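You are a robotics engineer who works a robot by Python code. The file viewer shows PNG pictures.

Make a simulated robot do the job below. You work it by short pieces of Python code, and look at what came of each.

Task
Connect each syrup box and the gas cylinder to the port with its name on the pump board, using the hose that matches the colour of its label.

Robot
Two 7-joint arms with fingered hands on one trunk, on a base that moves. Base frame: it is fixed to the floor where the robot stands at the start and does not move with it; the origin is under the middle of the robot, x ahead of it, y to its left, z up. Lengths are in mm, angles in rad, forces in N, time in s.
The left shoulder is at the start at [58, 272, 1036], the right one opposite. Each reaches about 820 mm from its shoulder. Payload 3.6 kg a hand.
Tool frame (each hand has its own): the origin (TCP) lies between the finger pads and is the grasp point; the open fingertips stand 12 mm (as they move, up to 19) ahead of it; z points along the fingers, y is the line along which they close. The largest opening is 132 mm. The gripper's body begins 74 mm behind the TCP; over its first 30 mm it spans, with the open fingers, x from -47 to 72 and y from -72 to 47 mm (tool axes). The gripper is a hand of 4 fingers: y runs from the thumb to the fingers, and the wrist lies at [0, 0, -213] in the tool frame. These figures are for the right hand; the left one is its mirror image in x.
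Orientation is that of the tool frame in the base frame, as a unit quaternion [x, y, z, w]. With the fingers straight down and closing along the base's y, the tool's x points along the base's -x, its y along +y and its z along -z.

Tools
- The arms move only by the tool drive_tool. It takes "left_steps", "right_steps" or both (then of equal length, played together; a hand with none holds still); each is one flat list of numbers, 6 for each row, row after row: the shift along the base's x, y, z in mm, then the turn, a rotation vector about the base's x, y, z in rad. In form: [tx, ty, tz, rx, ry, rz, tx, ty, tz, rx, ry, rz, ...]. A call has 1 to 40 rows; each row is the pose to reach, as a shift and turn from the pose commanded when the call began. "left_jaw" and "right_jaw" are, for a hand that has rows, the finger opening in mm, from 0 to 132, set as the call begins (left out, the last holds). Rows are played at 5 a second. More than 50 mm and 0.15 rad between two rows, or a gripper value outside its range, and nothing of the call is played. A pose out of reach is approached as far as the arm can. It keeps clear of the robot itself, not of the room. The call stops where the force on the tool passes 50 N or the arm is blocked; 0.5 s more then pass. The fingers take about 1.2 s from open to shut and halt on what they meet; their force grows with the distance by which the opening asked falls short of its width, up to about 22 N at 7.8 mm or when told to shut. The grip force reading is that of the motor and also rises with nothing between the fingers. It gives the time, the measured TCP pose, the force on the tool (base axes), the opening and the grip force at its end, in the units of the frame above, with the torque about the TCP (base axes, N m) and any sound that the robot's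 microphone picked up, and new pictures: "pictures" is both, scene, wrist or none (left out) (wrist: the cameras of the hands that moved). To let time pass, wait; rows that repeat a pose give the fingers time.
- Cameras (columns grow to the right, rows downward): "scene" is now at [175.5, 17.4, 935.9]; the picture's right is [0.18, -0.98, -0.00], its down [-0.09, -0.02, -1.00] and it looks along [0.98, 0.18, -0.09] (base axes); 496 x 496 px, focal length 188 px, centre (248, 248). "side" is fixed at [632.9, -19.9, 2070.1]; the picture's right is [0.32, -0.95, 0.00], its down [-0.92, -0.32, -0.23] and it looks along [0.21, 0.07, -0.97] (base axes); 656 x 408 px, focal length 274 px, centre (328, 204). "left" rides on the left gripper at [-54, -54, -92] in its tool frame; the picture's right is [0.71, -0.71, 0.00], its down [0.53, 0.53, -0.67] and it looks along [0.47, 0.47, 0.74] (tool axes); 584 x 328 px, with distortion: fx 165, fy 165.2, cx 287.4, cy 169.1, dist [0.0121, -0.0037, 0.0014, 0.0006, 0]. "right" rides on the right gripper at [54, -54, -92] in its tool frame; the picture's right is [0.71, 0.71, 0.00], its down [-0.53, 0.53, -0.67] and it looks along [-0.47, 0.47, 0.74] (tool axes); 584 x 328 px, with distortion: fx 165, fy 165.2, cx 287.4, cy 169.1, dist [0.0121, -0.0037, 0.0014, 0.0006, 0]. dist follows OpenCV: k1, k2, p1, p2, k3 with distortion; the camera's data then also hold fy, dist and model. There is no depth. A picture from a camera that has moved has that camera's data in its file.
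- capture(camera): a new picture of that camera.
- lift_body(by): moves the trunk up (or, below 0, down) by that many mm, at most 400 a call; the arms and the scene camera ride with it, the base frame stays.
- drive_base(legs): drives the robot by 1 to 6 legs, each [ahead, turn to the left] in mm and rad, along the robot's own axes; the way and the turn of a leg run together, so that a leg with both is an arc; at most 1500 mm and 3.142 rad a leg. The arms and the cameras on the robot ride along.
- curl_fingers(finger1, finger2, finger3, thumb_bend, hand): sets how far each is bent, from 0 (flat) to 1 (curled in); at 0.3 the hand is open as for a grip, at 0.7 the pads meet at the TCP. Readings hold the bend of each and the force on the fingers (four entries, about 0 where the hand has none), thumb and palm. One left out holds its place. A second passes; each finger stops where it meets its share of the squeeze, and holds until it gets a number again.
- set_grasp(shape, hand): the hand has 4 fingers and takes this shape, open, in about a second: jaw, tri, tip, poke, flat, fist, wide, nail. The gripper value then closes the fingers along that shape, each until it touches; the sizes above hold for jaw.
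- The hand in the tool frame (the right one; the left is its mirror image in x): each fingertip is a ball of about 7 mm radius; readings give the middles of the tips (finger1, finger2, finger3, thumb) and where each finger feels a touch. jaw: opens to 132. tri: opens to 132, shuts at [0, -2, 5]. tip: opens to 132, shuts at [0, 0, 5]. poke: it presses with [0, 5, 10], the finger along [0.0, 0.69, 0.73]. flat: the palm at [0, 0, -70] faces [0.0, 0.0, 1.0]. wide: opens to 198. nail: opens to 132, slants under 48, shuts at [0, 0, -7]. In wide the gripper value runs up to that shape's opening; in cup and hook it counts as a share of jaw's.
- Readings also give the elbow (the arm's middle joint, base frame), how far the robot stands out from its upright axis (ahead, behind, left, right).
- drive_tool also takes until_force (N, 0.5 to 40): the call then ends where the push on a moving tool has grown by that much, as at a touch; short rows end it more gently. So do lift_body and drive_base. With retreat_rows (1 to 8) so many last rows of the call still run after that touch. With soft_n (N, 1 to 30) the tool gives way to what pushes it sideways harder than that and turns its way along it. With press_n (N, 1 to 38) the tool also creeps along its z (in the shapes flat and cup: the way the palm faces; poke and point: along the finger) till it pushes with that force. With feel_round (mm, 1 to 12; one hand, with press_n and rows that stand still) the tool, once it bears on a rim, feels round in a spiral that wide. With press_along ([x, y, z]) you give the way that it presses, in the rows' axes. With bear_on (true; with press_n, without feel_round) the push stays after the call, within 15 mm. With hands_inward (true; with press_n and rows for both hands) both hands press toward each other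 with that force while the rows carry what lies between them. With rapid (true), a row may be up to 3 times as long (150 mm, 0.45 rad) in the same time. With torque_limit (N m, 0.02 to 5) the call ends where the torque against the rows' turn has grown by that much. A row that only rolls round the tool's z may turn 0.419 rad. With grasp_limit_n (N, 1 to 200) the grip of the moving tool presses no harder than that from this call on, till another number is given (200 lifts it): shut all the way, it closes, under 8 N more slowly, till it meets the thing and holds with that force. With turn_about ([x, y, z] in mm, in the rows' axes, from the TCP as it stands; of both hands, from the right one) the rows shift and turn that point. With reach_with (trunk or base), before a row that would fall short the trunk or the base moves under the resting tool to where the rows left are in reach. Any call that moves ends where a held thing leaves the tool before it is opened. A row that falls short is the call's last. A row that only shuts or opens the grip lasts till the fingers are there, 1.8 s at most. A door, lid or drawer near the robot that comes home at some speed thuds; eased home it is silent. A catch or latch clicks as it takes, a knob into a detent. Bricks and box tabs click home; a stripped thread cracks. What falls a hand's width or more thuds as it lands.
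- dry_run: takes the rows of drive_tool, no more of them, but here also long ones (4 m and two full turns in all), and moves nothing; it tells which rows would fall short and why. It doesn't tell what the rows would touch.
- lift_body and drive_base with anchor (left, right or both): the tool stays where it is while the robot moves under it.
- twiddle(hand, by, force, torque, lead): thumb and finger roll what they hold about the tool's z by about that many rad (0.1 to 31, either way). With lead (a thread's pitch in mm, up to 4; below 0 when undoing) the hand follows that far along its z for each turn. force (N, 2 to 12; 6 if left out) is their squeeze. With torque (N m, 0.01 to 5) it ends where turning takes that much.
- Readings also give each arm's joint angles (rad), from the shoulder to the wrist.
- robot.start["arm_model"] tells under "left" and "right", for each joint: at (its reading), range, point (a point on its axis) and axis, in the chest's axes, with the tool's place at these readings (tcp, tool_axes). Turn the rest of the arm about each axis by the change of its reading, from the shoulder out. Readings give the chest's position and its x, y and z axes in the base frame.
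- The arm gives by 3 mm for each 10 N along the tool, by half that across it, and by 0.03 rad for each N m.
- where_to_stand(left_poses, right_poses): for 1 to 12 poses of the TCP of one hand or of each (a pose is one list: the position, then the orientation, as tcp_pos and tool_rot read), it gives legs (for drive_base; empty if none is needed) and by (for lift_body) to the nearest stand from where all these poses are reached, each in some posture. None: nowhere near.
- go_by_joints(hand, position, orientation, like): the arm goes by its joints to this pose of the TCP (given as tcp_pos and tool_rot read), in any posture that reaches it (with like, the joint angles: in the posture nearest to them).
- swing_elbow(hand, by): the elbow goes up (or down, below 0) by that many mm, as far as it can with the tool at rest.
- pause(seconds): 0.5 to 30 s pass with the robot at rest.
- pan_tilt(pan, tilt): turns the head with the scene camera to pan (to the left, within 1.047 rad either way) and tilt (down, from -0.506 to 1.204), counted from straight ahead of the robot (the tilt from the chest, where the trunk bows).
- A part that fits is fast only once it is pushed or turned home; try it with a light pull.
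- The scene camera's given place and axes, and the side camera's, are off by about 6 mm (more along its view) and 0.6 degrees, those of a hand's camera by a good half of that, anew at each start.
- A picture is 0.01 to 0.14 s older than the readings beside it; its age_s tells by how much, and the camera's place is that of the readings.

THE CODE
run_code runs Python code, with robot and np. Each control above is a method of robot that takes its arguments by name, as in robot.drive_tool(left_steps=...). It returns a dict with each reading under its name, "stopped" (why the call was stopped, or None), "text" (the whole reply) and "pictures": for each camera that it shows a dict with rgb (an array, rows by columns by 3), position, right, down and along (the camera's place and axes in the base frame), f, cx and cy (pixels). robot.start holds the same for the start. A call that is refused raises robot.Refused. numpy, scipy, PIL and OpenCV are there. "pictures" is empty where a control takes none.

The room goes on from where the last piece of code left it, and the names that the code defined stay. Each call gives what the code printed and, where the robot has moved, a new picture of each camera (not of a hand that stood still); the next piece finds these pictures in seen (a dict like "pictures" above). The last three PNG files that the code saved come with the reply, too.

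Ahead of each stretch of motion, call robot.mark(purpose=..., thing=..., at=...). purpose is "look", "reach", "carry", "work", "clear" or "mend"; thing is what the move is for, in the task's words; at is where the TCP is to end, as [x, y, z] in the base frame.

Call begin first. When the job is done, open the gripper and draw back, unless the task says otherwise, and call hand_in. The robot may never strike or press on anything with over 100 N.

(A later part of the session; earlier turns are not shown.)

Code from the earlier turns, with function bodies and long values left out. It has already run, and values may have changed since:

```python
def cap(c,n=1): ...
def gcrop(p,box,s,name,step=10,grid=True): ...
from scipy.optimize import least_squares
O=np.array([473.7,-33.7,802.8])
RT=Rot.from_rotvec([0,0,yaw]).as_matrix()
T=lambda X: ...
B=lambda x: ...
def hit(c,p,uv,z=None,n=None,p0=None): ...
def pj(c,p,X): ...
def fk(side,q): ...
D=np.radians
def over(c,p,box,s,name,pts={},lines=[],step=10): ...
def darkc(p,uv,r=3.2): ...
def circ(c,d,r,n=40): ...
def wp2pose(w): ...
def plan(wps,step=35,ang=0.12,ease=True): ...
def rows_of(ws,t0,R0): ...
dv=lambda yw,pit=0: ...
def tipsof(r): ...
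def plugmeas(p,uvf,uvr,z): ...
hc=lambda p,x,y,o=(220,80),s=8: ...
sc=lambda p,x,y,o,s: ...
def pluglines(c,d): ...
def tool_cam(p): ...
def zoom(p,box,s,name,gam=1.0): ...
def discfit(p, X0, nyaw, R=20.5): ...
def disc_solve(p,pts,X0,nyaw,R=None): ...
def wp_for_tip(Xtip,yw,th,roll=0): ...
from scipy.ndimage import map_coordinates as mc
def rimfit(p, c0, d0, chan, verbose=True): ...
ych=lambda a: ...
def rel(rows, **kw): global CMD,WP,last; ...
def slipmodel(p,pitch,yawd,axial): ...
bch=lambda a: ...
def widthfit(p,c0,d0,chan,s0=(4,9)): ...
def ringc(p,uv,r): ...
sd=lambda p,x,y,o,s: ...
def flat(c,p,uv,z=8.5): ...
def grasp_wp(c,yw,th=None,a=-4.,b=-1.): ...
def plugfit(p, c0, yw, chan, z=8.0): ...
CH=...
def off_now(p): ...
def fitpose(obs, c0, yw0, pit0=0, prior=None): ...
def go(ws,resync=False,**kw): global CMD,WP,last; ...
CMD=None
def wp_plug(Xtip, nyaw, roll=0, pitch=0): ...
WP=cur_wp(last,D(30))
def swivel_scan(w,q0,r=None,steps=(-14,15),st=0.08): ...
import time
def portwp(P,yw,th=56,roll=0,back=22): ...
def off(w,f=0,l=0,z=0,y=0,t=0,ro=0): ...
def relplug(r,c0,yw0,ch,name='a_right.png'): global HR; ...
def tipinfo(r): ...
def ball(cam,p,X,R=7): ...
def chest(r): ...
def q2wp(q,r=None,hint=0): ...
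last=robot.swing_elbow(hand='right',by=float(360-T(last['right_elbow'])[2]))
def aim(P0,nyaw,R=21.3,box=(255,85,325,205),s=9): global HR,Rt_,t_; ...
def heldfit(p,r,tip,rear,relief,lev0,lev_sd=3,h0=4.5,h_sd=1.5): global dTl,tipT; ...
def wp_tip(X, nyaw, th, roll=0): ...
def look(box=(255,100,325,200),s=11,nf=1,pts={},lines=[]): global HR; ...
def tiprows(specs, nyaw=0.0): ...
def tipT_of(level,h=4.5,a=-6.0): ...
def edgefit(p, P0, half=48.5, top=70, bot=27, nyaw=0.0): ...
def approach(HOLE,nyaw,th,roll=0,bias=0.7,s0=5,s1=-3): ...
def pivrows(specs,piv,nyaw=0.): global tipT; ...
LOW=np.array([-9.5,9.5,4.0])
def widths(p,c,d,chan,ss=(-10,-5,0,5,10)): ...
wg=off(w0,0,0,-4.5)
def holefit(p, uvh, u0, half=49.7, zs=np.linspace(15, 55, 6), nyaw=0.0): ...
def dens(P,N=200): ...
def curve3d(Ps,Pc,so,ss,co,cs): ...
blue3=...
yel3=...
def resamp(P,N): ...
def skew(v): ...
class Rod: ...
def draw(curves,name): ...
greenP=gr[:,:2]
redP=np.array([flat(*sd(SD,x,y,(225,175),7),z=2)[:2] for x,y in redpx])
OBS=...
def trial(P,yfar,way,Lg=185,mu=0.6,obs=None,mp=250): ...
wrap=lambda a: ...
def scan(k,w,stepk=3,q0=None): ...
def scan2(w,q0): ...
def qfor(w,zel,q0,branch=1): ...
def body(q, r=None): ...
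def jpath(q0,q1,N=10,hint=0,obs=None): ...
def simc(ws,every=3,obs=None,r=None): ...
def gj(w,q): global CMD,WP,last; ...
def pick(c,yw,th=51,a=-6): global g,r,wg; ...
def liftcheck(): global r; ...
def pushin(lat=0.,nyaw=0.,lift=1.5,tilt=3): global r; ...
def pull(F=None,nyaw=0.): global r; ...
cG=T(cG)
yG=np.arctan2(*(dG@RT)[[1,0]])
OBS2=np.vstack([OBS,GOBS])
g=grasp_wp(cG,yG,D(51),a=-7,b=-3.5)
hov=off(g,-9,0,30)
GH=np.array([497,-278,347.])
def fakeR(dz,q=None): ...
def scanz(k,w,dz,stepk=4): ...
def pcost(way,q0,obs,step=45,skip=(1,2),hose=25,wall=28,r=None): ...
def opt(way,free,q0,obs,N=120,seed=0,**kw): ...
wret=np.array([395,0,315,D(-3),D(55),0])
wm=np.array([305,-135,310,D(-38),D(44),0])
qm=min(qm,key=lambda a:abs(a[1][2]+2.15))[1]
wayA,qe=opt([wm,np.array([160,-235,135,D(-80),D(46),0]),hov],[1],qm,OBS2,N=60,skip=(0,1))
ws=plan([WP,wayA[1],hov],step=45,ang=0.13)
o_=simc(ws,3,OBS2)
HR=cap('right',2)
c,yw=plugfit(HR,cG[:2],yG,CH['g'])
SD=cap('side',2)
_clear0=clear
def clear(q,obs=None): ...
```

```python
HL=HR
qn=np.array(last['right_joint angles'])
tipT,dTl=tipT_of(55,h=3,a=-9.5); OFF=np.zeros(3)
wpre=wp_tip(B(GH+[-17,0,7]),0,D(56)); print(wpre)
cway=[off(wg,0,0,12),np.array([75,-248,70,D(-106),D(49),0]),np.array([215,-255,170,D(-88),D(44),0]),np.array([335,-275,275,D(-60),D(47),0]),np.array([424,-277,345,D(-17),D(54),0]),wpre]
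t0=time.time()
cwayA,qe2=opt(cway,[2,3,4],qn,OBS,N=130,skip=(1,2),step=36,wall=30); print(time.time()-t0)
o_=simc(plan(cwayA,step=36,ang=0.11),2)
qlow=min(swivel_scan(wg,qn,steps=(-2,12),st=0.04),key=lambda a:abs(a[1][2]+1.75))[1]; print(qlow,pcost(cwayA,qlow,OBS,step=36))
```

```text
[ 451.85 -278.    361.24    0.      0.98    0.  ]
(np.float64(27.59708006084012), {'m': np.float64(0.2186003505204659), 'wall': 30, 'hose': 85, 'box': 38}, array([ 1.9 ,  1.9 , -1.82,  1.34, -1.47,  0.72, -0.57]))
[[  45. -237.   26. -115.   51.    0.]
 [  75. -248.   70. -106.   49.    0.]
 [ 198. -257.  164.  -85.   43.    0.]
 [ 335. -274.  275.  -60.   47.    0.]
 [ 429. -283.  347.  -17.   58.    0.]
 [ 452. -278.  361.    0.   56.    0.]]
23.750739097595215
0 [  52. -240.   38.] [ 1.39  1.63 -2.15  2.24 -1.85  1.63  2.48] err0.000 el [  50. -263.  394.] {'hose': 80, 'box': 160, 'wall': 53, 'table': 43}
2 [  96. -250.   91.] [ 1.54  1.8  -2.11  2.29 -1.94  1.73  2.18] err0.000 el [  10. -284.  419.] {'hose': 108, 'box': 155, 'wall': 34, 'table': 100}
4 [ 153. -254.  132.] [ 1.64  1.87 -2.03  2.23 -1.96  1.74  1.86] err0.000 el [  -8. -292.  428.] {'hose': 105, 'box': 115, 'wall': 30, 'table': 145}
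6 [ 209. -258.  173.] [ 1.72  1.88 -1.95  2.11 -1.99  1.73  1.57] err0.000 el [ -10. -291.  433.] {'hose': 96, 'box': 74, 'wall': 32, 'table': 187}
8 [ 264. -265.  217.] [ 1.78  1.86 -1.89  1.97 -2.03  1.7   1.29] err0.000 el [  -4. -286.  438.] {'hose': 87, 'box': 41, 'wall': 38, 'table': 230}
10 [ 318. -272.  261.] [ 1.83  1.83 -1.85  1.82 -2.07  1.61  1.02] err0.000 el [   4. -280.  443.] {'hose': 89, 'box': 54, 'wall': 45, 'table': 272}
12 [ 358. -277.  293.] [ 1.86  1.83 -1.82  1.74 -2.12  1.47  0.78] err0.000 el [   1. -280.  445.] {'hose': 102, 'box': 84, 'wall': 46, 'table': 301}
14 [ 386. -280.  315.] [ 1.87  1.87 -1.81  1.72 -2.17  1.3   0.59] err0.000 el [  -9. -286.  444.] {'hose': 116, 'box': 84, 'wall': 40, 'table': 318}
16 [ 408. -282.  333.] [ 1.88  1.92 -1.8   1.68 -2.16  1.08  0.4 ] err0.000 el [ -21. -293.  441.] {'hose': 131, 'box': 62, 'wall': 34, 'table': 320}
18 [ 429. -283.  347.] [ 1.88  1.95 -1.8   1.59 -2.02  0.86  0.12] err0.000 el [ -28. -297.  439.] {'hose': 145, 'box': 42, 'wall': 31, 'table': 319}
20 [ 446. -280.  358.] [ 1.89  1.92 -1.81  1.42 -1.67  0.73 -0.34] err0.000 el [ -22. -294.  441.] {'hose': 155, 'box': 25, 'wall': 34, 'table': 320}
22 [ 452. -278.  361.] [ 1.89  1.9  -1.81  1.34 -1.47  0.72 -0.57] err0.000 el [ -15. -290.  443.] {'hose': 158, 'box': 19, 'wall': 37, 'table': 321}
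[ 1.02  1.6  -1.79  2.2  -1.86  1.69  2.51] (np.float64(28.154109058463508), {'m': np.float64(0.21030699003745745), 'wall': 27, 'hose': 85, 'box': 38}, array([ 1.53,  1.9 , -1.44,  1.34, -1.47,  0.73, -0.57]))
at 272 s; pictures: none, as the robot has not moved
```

```python
robot.mark(purpose='carry',thing='green hose plug to the gas cylinder port',at=[float(x) for x in wp2pose(wpre)[0]])
liftcheck()
r=go(plan(cwayA,step=36,ang=0.11)); tipinfo(r)
look(box=(225,60,355,210),s=7)
```

```text
stopped None | t 273.4
 tcp(T) [  46.37 -234.07   28.  ] F(T) [ 0.18 -0.39 -0.8 ] tq(T) [-0.   -0.01  0.02] elbow(T) [  57. -259.  385.]
 q [ 1.35  1.6  -2.15  2.22 -1.82  1.6   2.52] w 24.3 gf 16.1 jaw bend [0.72, 0.64, 0.63, 0.65] ff [8.1, 15.9, 18.1, 0.0, 0.0, 0.0]
 tips [[7.2, 0.1, -0.8], [0.4, 18.7, 4.2], [-18.5, 0.8, 3.7], [0.6, -6.5, -1.3]]
 >> right_touch: [[4.1, 0.5, 4.1], [-2.7, 14.3, 4.3], [-16.4, 2.0, 4.4], -]
 >> right joints allow a turn about the tool's z of: [0.349, -5.585]
 pinch [  44.71 -237.58   24.84] ypr deg [-115.26   50.83   -0.03]
 tips x',y',z [[5.0, 5.2, -0.8], [-12.9, 13.5, 4.2], [-13.6, -12.5, 3.7], [5.0, -4.2, -1.3]] lower dist 26.0
stopped None | t 279.3
 tcp(T) [ 446.79 -278.31  363.1 ] F(T) [ 0.44 -1.12 -0.2 ] tq(T) [ 0.02 -0.02  0.02] elbow(T) [ -16. -293.  443.]
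 q [ 1.71  1.9  -1.62  1.35 -1.48  0.73 -0.55] w 24.3 gf 15.8 jaw bend [0.73, 0.64, 0.63, 0.65] ff [0.0, 16.8, 18.6, 0.0, 0.1, 0.0]
 tips [[5.8, 0.1, -0.5], [0.4, 18.7, 4.2], [-18.5, 0.8, 3.7], [0.6, -6.5, -1.3]]
 >> right_touch: [-, [-1.8, 14.4, 4.7], [-15.7, 2.2, 3.7], -]
 >> right joints allow a turn about the tool's z of: [3.491, -2.443]
 pinch [ 450.93 -278.34  360.3 ] ypr deg [-0.54 55.94  0.22]
 tips x',y',z [[4.0, 4.2, -0.5], [-12.9, 13.5, 4.2], [-13.6, -12.5, 3.7], [5.0, -4.2, -1.3]] lower dist 26.0
at 280 s; pictures: scene, right, side, a_right.png
```

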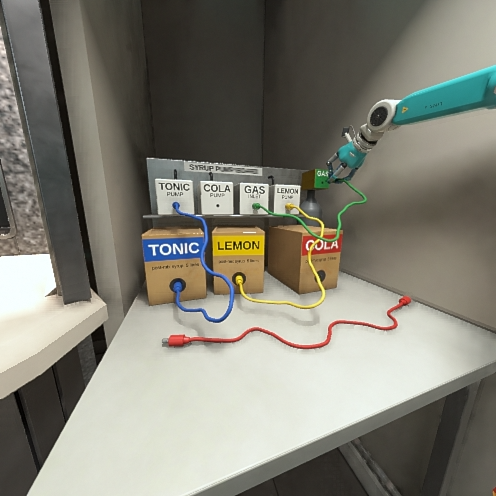

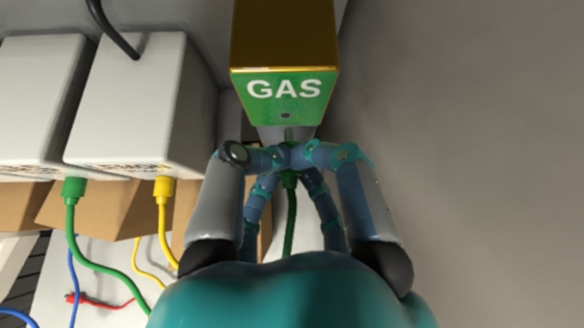

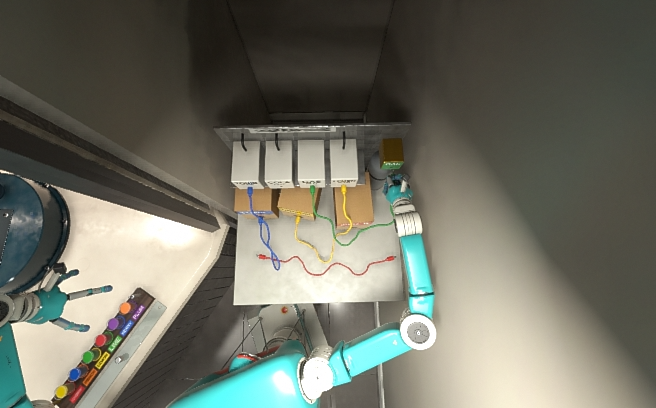

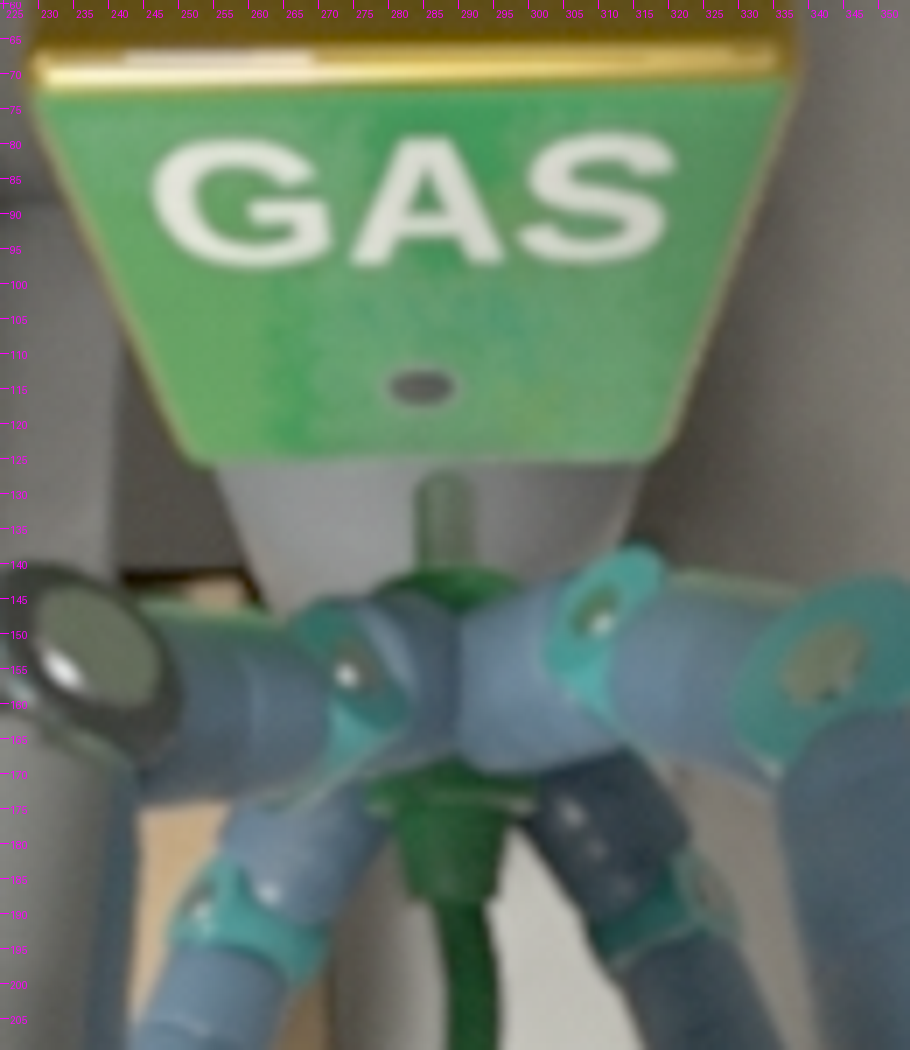

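```python
q3=dict(HR); q3['rgb']=np.repeat(HR['rgb'][...,1:2],3,2)
uvh,dia=darkc(q3,(285.3,115.3),6.5); print(uvh,dia)
print('by z',T(hit('right',HR,uvh,z=O[2]+346.5)),'by plane',T(hit('right',HR,uvh,n=dv(0),p0=B([497,0,0]))))
def edgeline(p,g,x0,x1,y0,y1,sign):
    o=[]
    for x in np.linspace(x0,x1,9):
        ys=np.linspace(y0,y1,81); v=np.mean([mc(g,[ys-.5,np.full(81,x+dx)-.5],order=1) for dx in(-2,0,2)],0); gr_=sign*np.gradient(v); i=np.argmax(gr_); w=np.clip(gr_-gr_[i]*.4,0,None); w[:max(i-20,0)]=0; w[i+20:]=0; o.append((x,(w*ys).sum()/w.sum()))
    return np.array(o)
gch=HR['rgb'][...,1].astype(float)-HR['rgb'][...,0]
for (x0,x1,y0,y1,sg,z) in ((236,332,69,76,1,396),(258,313,122,129,-1,329)):
    E=edgeline(HR,gch,x0,x1,y0,y1,sg); P=np.array([flat('right',HR,e,z=z) for e in E]); k=np.polyfit(P[:,1],P[:,0],1); print('edge u',P[:,0].round(1),'yaw',-np.degrees(k[0]))
H0=hit('right',HR,uvh,z=O[2]+346.5)
for p_ in ((230,73),(338.5,71.5),(250,123),(321,122.5)): print(T(hit('right',HR,p_,n=dv(0),p0=H0))-T(H0))
c1,d1=heldfit(HR,r,(288.5,128.7),(289.3,175.2),(289.6,188.3),54,lev_sd=1.5,h0=3.5,h_sd=1.5)
print('off',off_now(HR))
q2=dict(HR); q2['rgb']=(255*(HR['rgb']/255.)**0.6).astype(np.uint8)
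over('right',q2,(255,105,325,195),12,'a_right2.png',{'h':H0},pluglines(c1,d1)+[circ(H0,dv(0),4.25)])
```

```text
[285.48 115.44] 6.902357930848661
by z [ 495.92 -274.31  346.5 ] by plane [ 497.   -274.28  344.75]
edge u [494.6 494.8 494.9 494.9 494.9 495.1 495.1 495.1 495.1] yaw 0.4785887436908035
edge u [495.4 495.3 495.3 495.7 495.8 495.7 495.6 495.5 495.4] yaw 0.19367440213163442
[ 0.   33.78 48.71]
[  0.   -33.91  48.66]
[  0.    35.28 -12.71]
[ -0.   -34.92 -13.49]
 centre [ 451.88 -277.02  353.53] yaw 0.3 pitch 0.6 sd [0.39 0.23 1.09 0.57 1.2 ] res [-0.  -0.7  0.1  0.8 -0.1 -0.  -0.8  0.9]
 tipT [ 5.28 -8.18 33.  ] level 55.354467571758924 pinch a -9.649409331726257 tip(T) [ 479.12 -276.88  353.81]
off [ 1.27  0.69 -0.37]
at 280 s; pictures: a_right2.png
```

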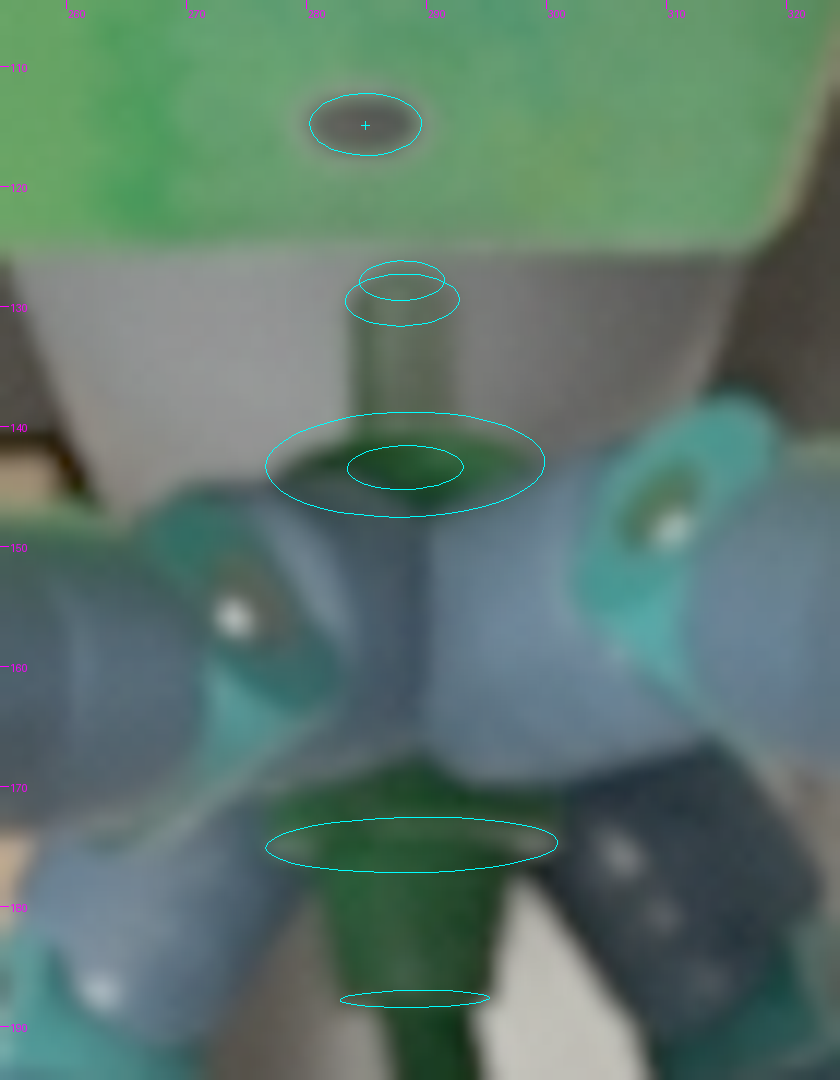

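```python
HOLE=hit('right',HR,uvh,z=O[2]+346); n=dv(D(0.2)); OFF=CMD[0]-tool_cam(HR)[0]
wa_=approach(HOLE,D(0.2),D(56),bias=1.2,s0=5.5,s1=-3.5)
robot.mark(purpose='work',thing='green hose plug into the gas cylinder port',at=[float(x) for x in wp2pose(wp_tip(HOLE+n*14,0,D(56)))[0]])
r=go(plan([WP,wa_[0]],step=6,ang=0.05,ease=False))
r=go(wa_[1:],until_force=2.5); tipinfo(r)
look(box=(270,116,310,146),s=25)
print([w[:3].round(1) for w in wa_])
```

```text
ray [ 1.    0.02 -1.89]
stopped None | t 283.3
 tcp(T) [ 460.14 -275.39  367.3 ] F(T) [-0.05 -0.41 -0.2 ] tq(T) [ 0.05 -0.03  0.  ] elbow(T) [  -4. -281.  441.]
 q [ 1.71  1.86 -1.61  1.29 -1.48  0.74 -0.56] w 23.9 gf 15.8 jaw bend [0.73, 0.64, 0.63, 0.65] ff [0.0, 17.7, 18.3, 0.0, 0.0, 0.0]
 tips [[5.7, -0.7, -2.7], [0.4, 18.7, 4.2], [-18.5, 0.8, 3.7], [0.6, -6.5, -1.3]]
 >> right_touch: [-, [-2.1, 14.8, 3.4], [-16.0, 1.3, 3.4], -]
 >> right joints allow a turn about the tool's z of: [3.491, -2.443]
 pinch [ 464.29 -275.45  364.5 ] ypr deg [-0.98 55.93  0.16]
stopped stopped in row 6 (right hand): the force on the tool changed by as much as was asked; the commanded pose now lies on the row's line, as far along as the tool got | t 285.5
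 tcp(T) [ 462.04 -275.45  360.4 ] F(T) [-0.75  0.28 -0.5 ] tq(T) [-0.02 -0.05 -0.03] elbow(T) [  -2. -284.  440.]
 q [ 1.7   1.85 -1.62  1.29 -1.48  0.72 -0.56] w 24.6 gf 16.2 jaw bend [0.73, 0.64, 0.63, 0.65] ff [0.0, 17.0, 18.1, 0.0, 0.0, 0.0]
 tips [[5.7, -0.7, -2.7], [0.4, 18.7, 4.2], [-18.5, 0.8, 3.7], [0.6, -6.5, -1.3]]
 >> right_touch: [-, [-1.6, 15.6, 3.5], [-15.7, 1.6, 3.9], -]
 >> right joints allow a turn about the tool's z of: [3.491, -2.443]
 >> stopped in row 6 (right hand): the force on the tool changed by as much as was asked; the commanded pose now lies on the row's line, as far along as the tool got
 pinch [ 466.18 -275.52  357.6 ] ypr deg [-0.98 55.93  0.16]
 tips x',y',z [[4.5, 3.5, -2.7], [-12.9, 13.5, 4.2], [-13.6, -12.5, 3.7], [5.0, -4.2, -1.3]] lower dist 26.0
[array([ 463.4, -275.5,  365. ]), array([ 464.4, -275.5,  363.1]), array([ 465.4, -275.5,  361.2]), array([ 466.4, -275.4,  359.3]), array([ 467.4, -275.4,  357.4]), array([ 468.4, -275.4,  355.5]), array([ 469.4, -275.4,  353.7]), array([ 470.4, -275.4,  351.8]), array([ 471.4, -275.3,  349.9]), array([ 472.4, -275.3,  348. ])]
at 287 s; pictures: scene, right, side, a_right.png
```

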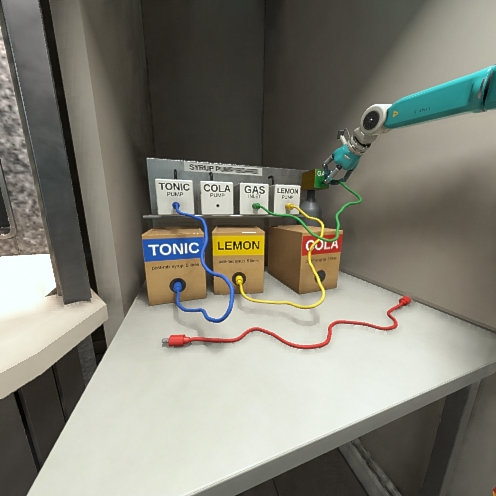

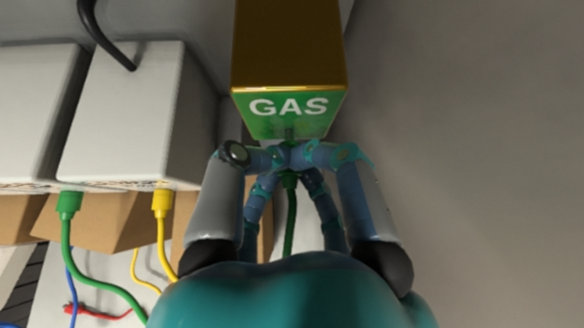

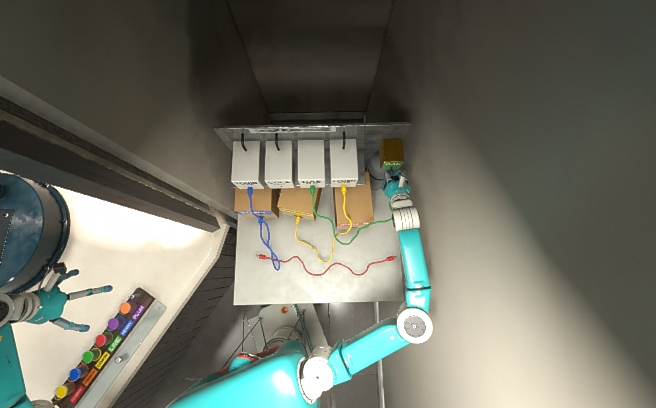

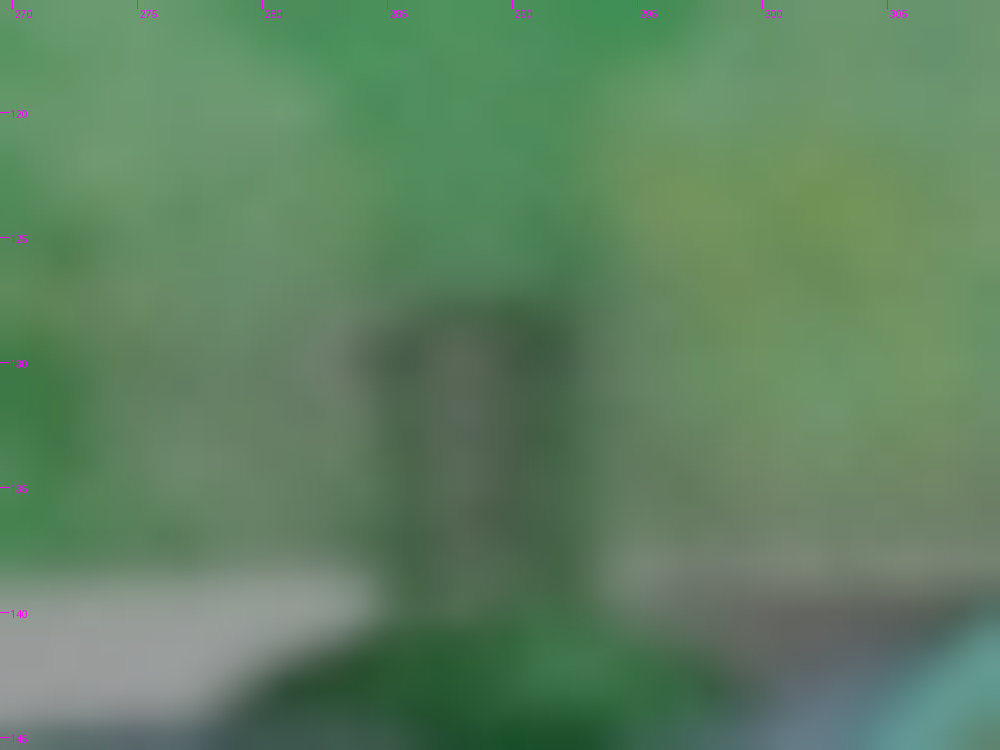

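```python
import cv2
P1=q2 if False else None
Hprev=dict(q3)  # earlier picture (green channel)
def facewarp(p,X0,nyaw,ys,zs,ch=0):
    l_=dv(nyaw+np.pi/2); Y,Z=np.meshgrid(ys,zs); P=X0+Y.ravel()[:,None]*l_+Z.ravel()[:,None]*np.array([0,0,1.]); uv=pj('right',p,P)
    return mc(p['rgb'][...,ch].astype(float),[uv[:,1]-.5,uv[:,0]-.5],order=1).reshape(Y.shape)
Hp=dict(q2)   # gamma-lifted earlier colour picture
ys=np.arange(-38,38,0.5); zs=np.arange(14,52,0.5)
A=facewarp(Hp,HOLE,0,ys,zs); A=(A-A.mean())/A.std()
Hn=dict(HR); Hn['rgb']=(255*(HR['rgb']/255.)**0.6)
def res(x):
    Bm=facewarp(Hn,HOLE+RT@x,0,ys,zs); return ((Bm-Bm.mean())/Bm.std()-A).ravel()
s_=least_squares(res,[0,0,0],diff_step=None,x_scale=1.0); print(s_.x,np.std(s_.fun))
Hh=HOLE+RT@s_.x; print('hole px',pj('right',HR,Hh)-0.5)
t_,Rt_=tool_cam(HR); print('tip - hole',(t_+Rt_@tipT-Hh)@RT)
```

```text
[-0.37 -1.47 -0.2 ] 0.2910587954514467
hole px [[288.45 129.99]]
tip - hole [-0.41  0.41  4.59]
at 287 s; pictures: none, as the robot has not moved
```

```python
u0=WP[0]
r=rel([[0,0.2,-z] for z in (0.5,1.2,1.9,2.5,3,3,3)],press_n=3,press_along=[float(v) for v in n]); tipinfo(r)
print('adv',WP[0]-u0)
look(box=(270,116,310,146),s=25)
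```

```text
stopped None | t 291.6
 tcp(T) [ 464.89 -273.53  357.8 ] F(T) [-1.92 -0.57  0.3 ] tq(T) [ 0.   -0.05  0.  ] elbow(T) [   2. -283.  442.]
 q [ 1.69  1.84 -1.62  1.27 -1.47  0.71 -0.56] w 24.6 gf 15.5 jaw bend [0.73, 0.64, 0.63, 0.65] ff [0.0, 15.8, 17.5, 0.1, 0.0, 0.1]
 tips [[5.7, -0.7, -2.7], [0.4, 18.7, 4.2], [-18.5, 0.8, 3.7], [0.6, -6.5, -1.3]]
 >> right_mean force: [-1.38, -0.77, 0.81]
 >> right_touch: [-, [-2.7, 15.1, 4.3], [-16.1, 2.0, 3.6], -]
 >> right joints allow a turn about the tool's z of: [3.491, -2.443]
 pinch [ 469.03 -273.59  355.  ] ypr [-1.08 55.92  0.21]
 tips x',y',z [[4.5, 3.5, -2.7], [-12.9, 13.5, 4.2], [-13.6, -12.5, 3.7], [5.0, -4.2, -1.3]] lower dist 26.0
adv 2.8503541544308177
at 292 s; pictures: scene, side, a_right.png
```

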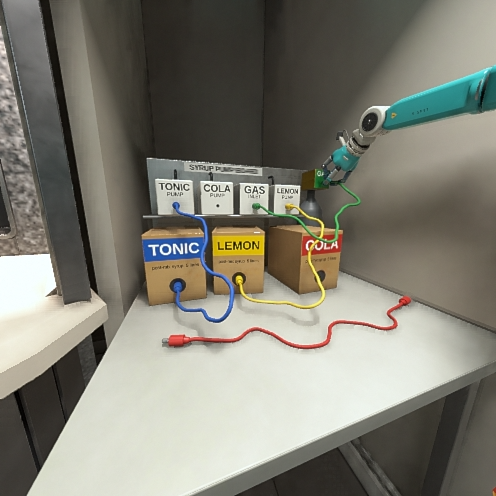

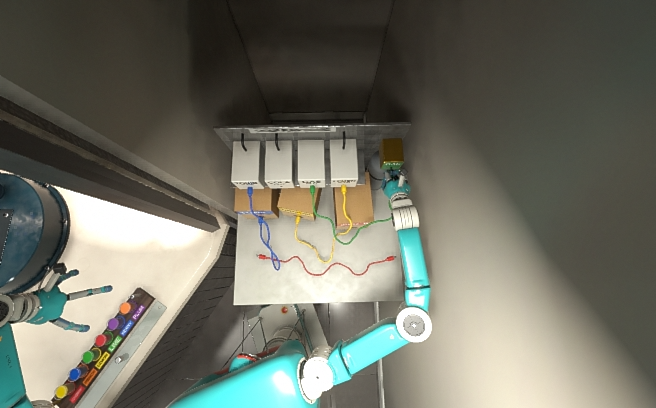

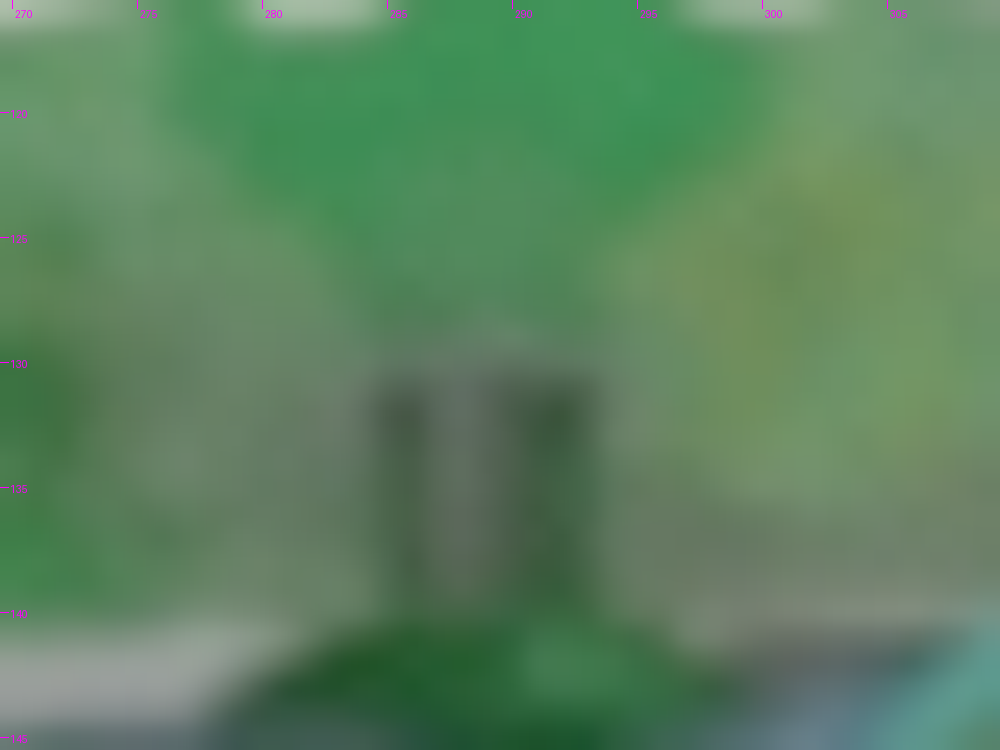

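```python
r=rel(pivrows([(0.5,0,0.3),(1.5,0,0.6),(2.5,0,0.8)]+[(3,0,1.0)]*3,LOW),press_n=8,press_along=[float(v) for v in n]); tipinfo(r)
look(box=(250,90,330,200),s=10)
Hn=dict(HR); Hn['rgb']=(255*(HR['rgb']/255.)**0.6)
s_=least_squares(res,[0,0,0]); print('face shift',s_.x,np.std(s_.fun)); t_,Rt_=tool_cam(HR); print('tip - hole',(t_+Rt_@tipT-HOLE)@RT-s_.x)
```

```text
stopped None | t 293.4
 tcp(T) [ 470.16 -275.7   357.7 ] F(T) [-5.32  0.91  0.2 ] tq(T) [0.01 0.01 0.  ] elbow(T) [   8. -278.  440.]
 q [ 1.68  1.82 -1.62  1.24 -1.45  0.71 -0.58] w 24.7 gf 16.1 jaw bend [0.73, 0.64, 0.63, 0.65] ff [0.0, 15.8, 17.4, 0.0, 0.0, 0.0]
 tips [[5.7, -0.7, -2.7], [0.4, 18.7, 4.2], [-18.5, 0.8, 3.7], [0.6, -6.5, -1.3]]
 >> right_mean force: [-4.72, -1.41, 0.19]
 >> right_touch: [-, [-1.3, 14.6, 3.8], [-16.0, 1.6, 4.4], -]
 >> right joints allow a turn about the tool's z of: [3.491, -2.269]
 pinch [ 474.3  -275.75  354.89] ypr [-0.78 55.86  0.23]
 tips x',y',z [[4.5, 3.5, -2.7], [-12.9, 13.5, 4.2], [-13.6, -12.5, 3.7], [5.0, -4.2, -1.3]] lower dist 26.0
face shift [-1.11 -0.7  -0.88] 0.3980087182825663
tip - hole [7.24 0.3  2.85]
at 293 s; pictures: scene, right, side, a_right.png
```

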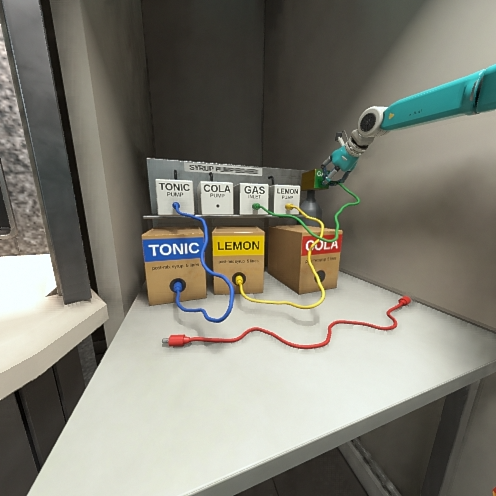

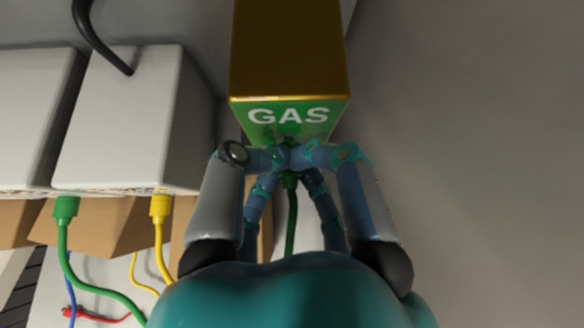

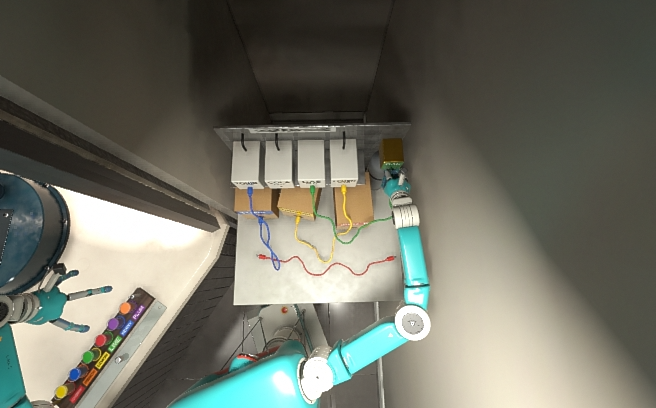

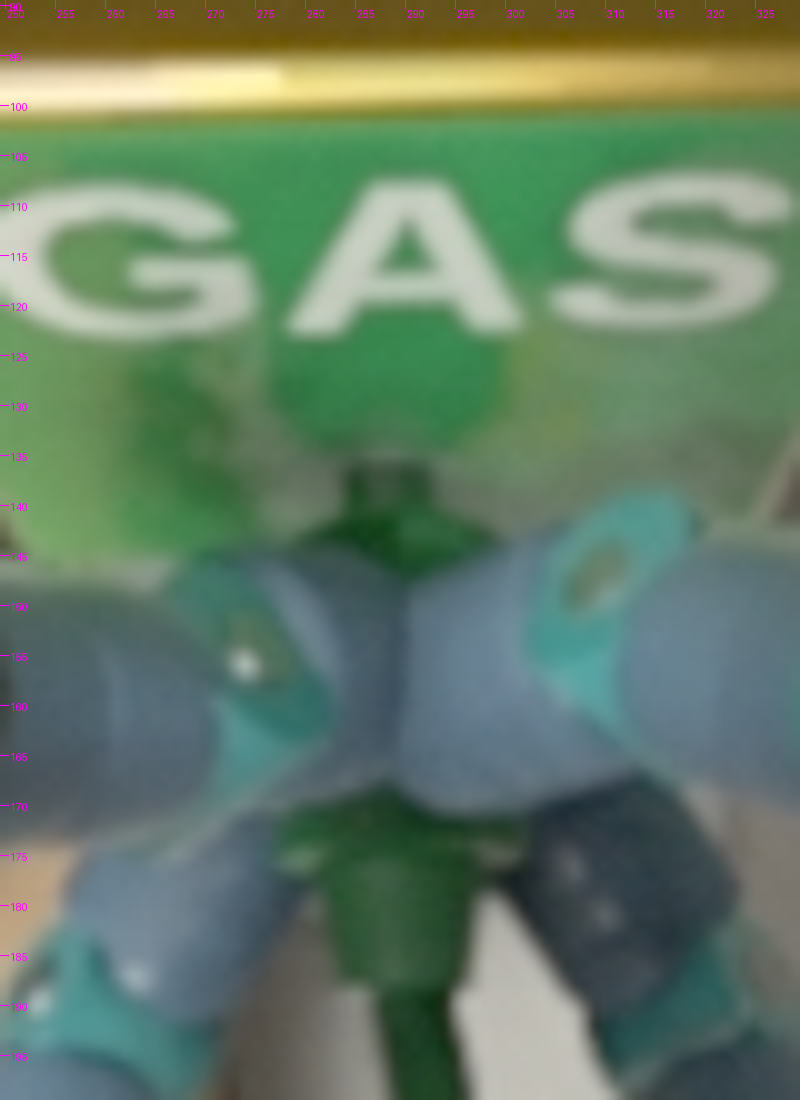

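```python
r=rel(pivrows([(1.5,0,0.3,0),(3,0,0.6,0.7),(3.5,0,0.9,1.4),(4,0,1.2,2)]+[(4,0,1.4,2)]*6,LOW),press_n=16,press_along=[float(v) for v in n],grasp_limit_n=22); tipinfo(r)
if 'snap' in r['text']: pull()
look(box=(250,90,330,200),s=10)
```

```text
stopped None | t 295.9
 tcp(T) [ 477.29 -274.62  359.5 ] F(T) [-14.71   2.06  -1.9 ] tq(T) [-0.01  0.13  0.03] elbow(T) [  13. -277.  439.]
 q [ 1.67  1.8  -1.62  1.22 -1.45  0.68 -0.58] w 25.0 gf 21.7 jaw bend [0.74, 0.64, 0.63, 0.65] ff [0.0, 20.2, 23.8, 0.0, 0.1, 0.0]
 tips [[5.2, 0.4, -2.2], [0.4, 18.7, 4.2], [-18.5, 0.8, 3.7], [-0.4, -5.7, -1.0]]
 >> right_mean force: [-12.6, -3.11, -1.97]
 >> right_touch: [-, [-1.3, 14.7, 3.1], [-16.1, 1.2, 2.5], -]
 >> right joints allow a turn about the tool's z of: [3.491, -2.269]
 >> heard: snap
 pinch [ 481.49 -274.7   356.78] ypr [-1.23 57.08  0.18]
 tips x',y',z [[3.4, 4.0, -2.2], [-12.9, 13.5, 4.2], [-13.6, -12.5, 3.7], [3.7, -4.3, -1.0]] lower dist 26.0
stopped None | t 297.1
 tcp(T) [ 475.4  -274.24  357.6 ] F(T) [ 5.76 -0.86  1.8 ] tq(T) [-0.03 -0.07 -0.01] elbow(T) [   6. -277.  437.]
 q [ 1.66  1.82 -1.61  1.26 -1.48  0.66 -0.55] w 24.2 gf 21.5 jaw bend [0.73, 0.64, 0.64, 0.65] ff [0.0, 21.3, 23.3, 0.0, 0.0, 0.0]
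 tips [[6.0, 0.5, -2.5], [0.4, 18.7, 4.2], [-18.5, 0.8, 3.7], [-0.4, -5.7, -1.0]]
 >> right_touch: [-, [-2.0, 15.1, 3.6], [-15.8, 2.0, 3.0], -]
 >> right joints allow a turn about the tool's z of: [3.491, -2.443]
 pinch [ 479.64 -274.31  354.95] ypr [-0.94 57.96 -0.06]
at 297 s; pictures: scene, right, side, a_right.png
```

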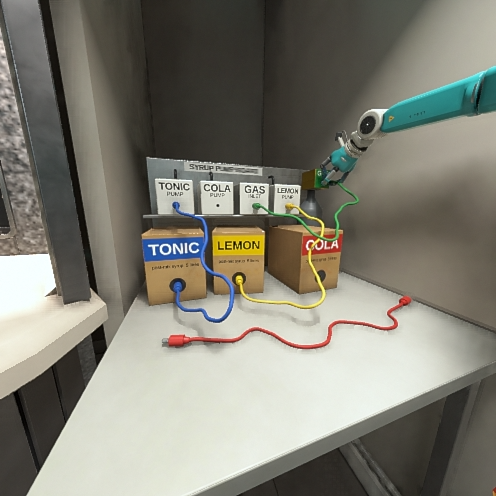

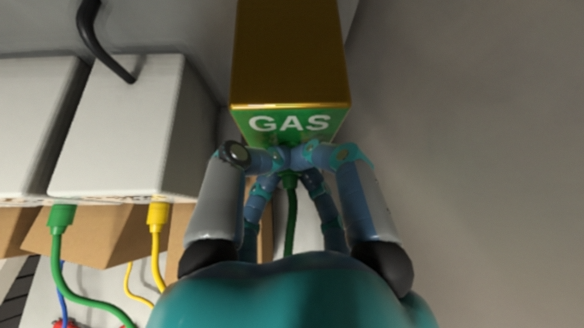

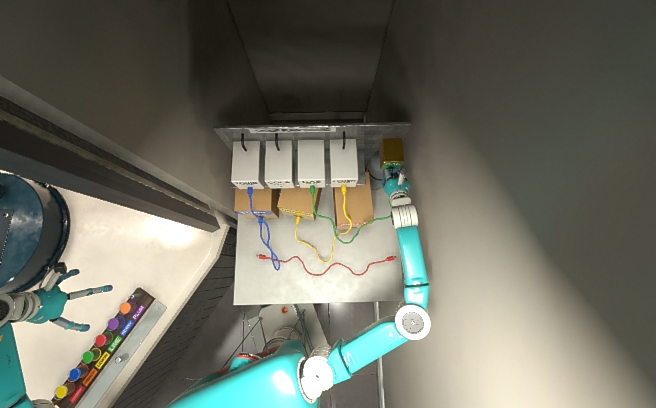

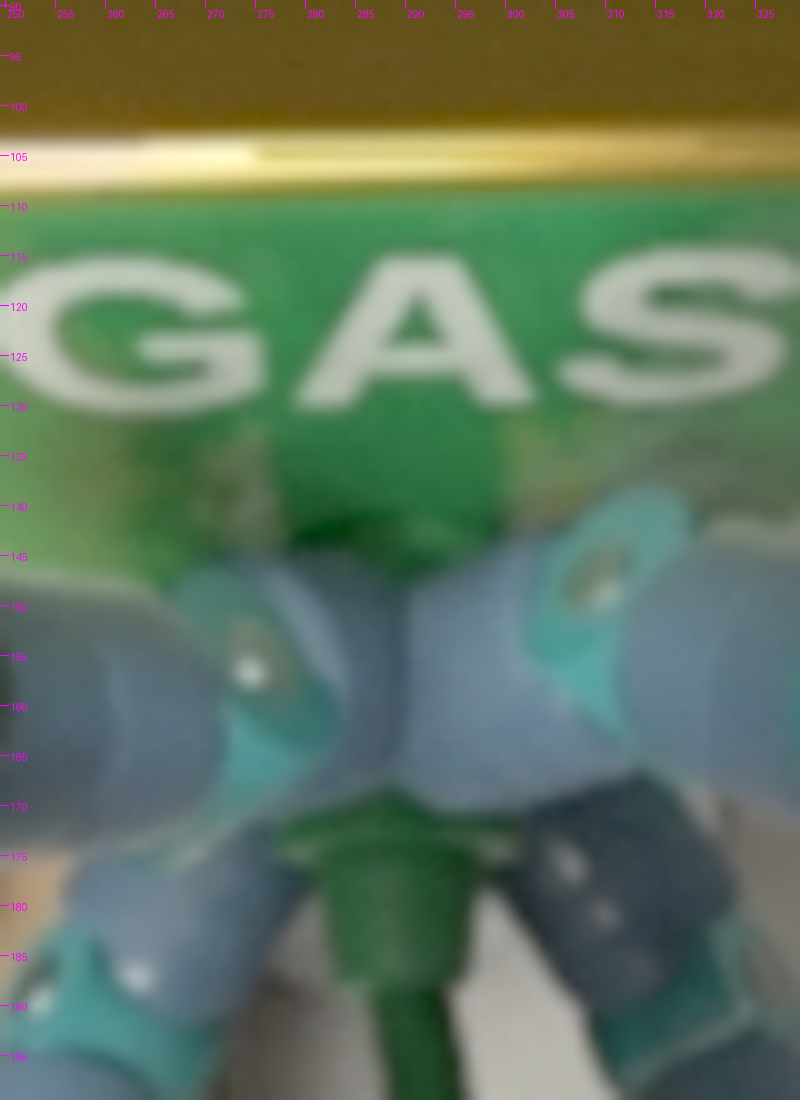

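```python
SD=cap('side',3); SC=cap('scene',3)
gcrop(SD,(225,175,405,305),7,'a_side.png',10)
gcrop(SC,(140,160,420,380),5,'a_scene.png',20)
```

```text
at 297 s; pictures: a_side.png, a_scene.png
```

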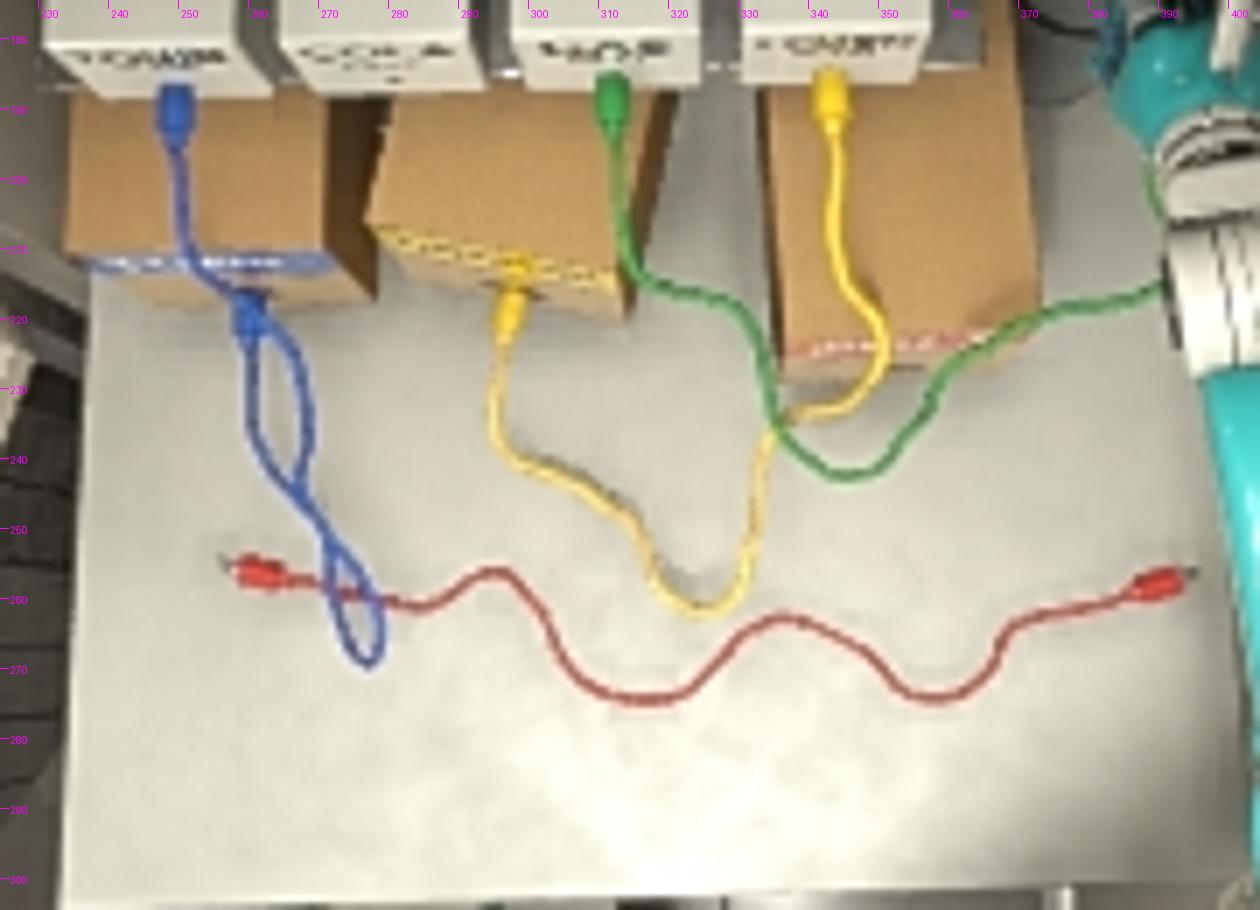

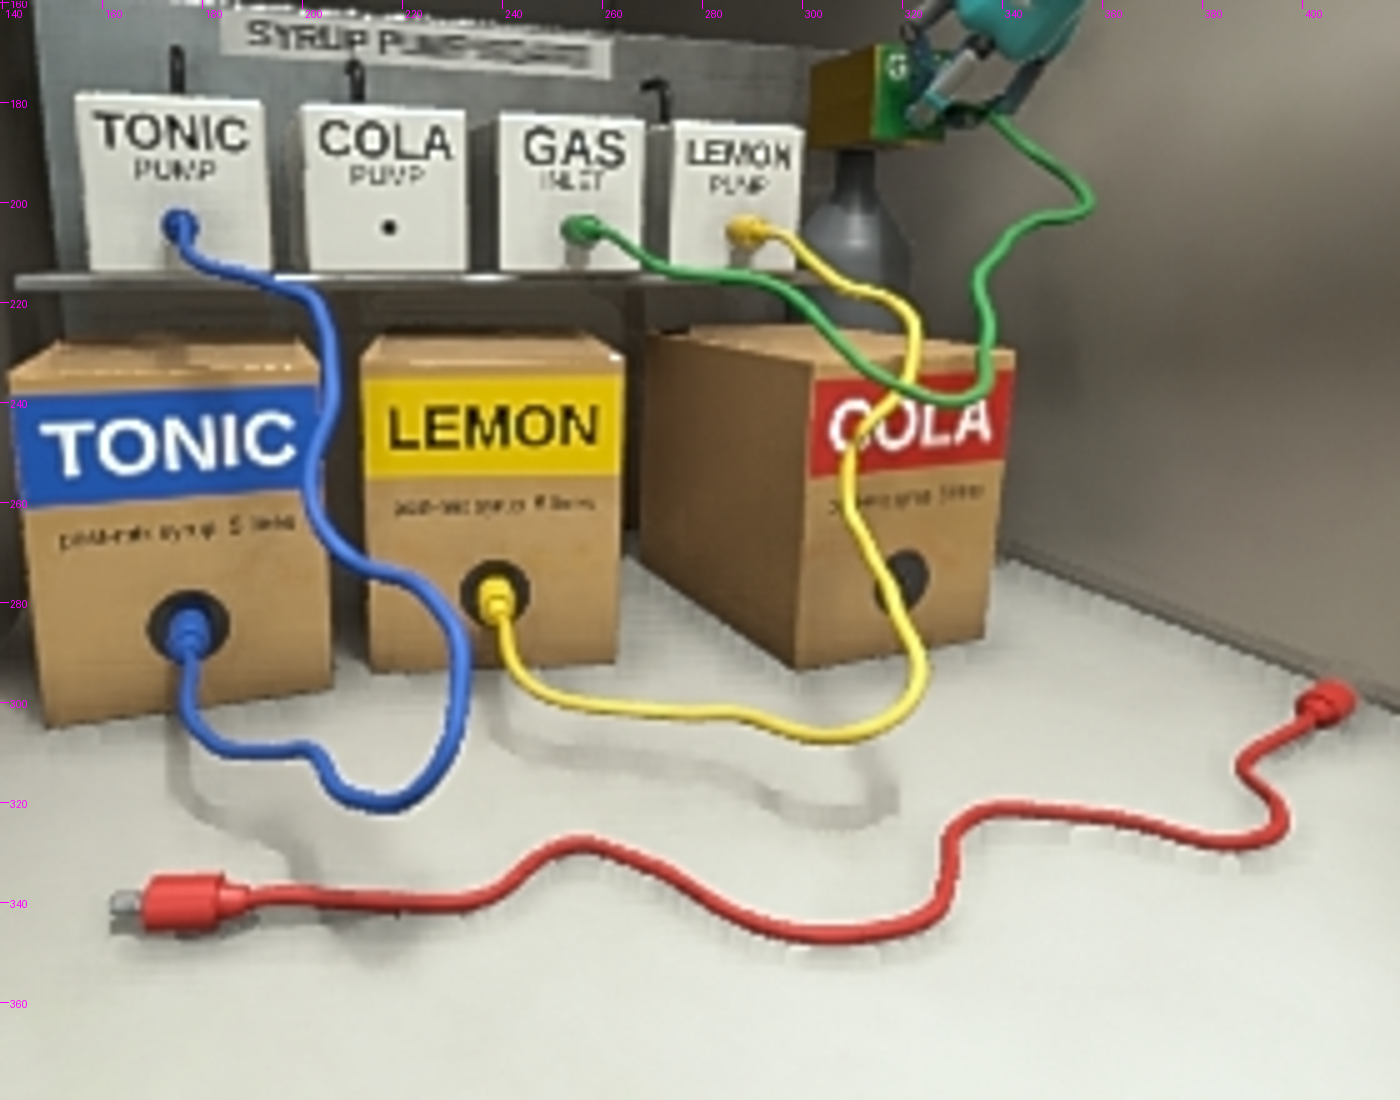

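```python
green3=curve3d([(613,135),(620,220),(637,277),(680,292),(735,308),(765,360),(778,425),(810,462),(850,476),(890,462),(930,405),(950,365),(1000,337),(1060,308),(1120,300),(1160,290)],
 [(603,232),(635,250),(662,268),(720,276),(780,288),(820,325),(860,368),(900,390),(945,401),(980,390),(988,340),(981,285),(1000,250),(1030,220),(1070,213),(1090,203)],(225,175),7,(140,160),5)
print(green3[::14].round())
yelU=curve3d([(833,130),(835,210),(848,280),(878,325),(878,375),(845,407),(790,417),(765,450)],[(768,232),(795,248),(835,285),(880,296),(912,325),(905,385),(860,440),(850,490)],(225,175),7,(140,160),5); print(yelU[::22].round())
OBS3=np.vstack([resamp(blue3[::8],130)[0],resamp(np.vstack([yel3[::10],yelU[::-1][20::15]]),130)[0],resamp(np.vstack([green3[::10],[[400,-280,330],[455,-275,345]]]),130)[0]])
base3=[(blue3,'blue',4),(OBS3[131:262],'gold',4),(OBS3[262:],'green',4),(np.c_[redP,np.full(len(redP),2)],'pink',4)]
gway=[[36,325,20,90],[62,314,117,87],[148,268,242,68],[275,168,314,36],[382,46,292,6],[420,8,262,0],[447,8,257,0]]
t0=time.time()
for Lg,mp,mu in((185,250,0.6),(160,250,0.6),(185,120,0.6),(160,120,0.9)):
    rr_=trial(greenP,-90,gway,Lg=Lg,mp=mp,mu=mu)
print(time.time()-t0)
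```

```text
[[ 425.    5.  257.]
 [ 397.    5.  254.]
 [ 361.    3.  243.]
 [ 345.  -17.  234.]
 [ 339.  -44.  233.]
 [ 326.  -65.  226.]
 [ 303.  -74.  210.]
 [ 279.  -78.  193.]
 [ 261.  -88.  182.]
 [ 249. -106.  175.]
 [ 246. -132.  180.]
 [ 267. -156.  191.]
 [ 290. -168.  216.]
 [ 307. -186.  239.]
 [ 317. -213.  260.]
 [ 325. -242.  268.]
 [ 328. -273.  273.]]
[[ 426. -113.  258.]
 [ 404. -114.  253.]
 [ 380. -113.  243.]
 [ 358. -116.  229.]
 [ 338. -128.  223.]
 [ 319. -138.  215.]
 [ 299. -136.  196.]
 [ 284. -119.  182.]
 [ 283. -105.  165.]
 [ 282.  -90.  150.]
 [ 273.  -77.  133.]]
far plug [  47. -262.    5. -119.    0.]
far plug [  47. -259.    5. -123.    4.]
far plug [  44. -257.    5. -119.    0.]
far plug [  46. -259.    6. -121.    5.]
22.205080270767212
at 297 s; pictures: none, as the robot has not moved
```

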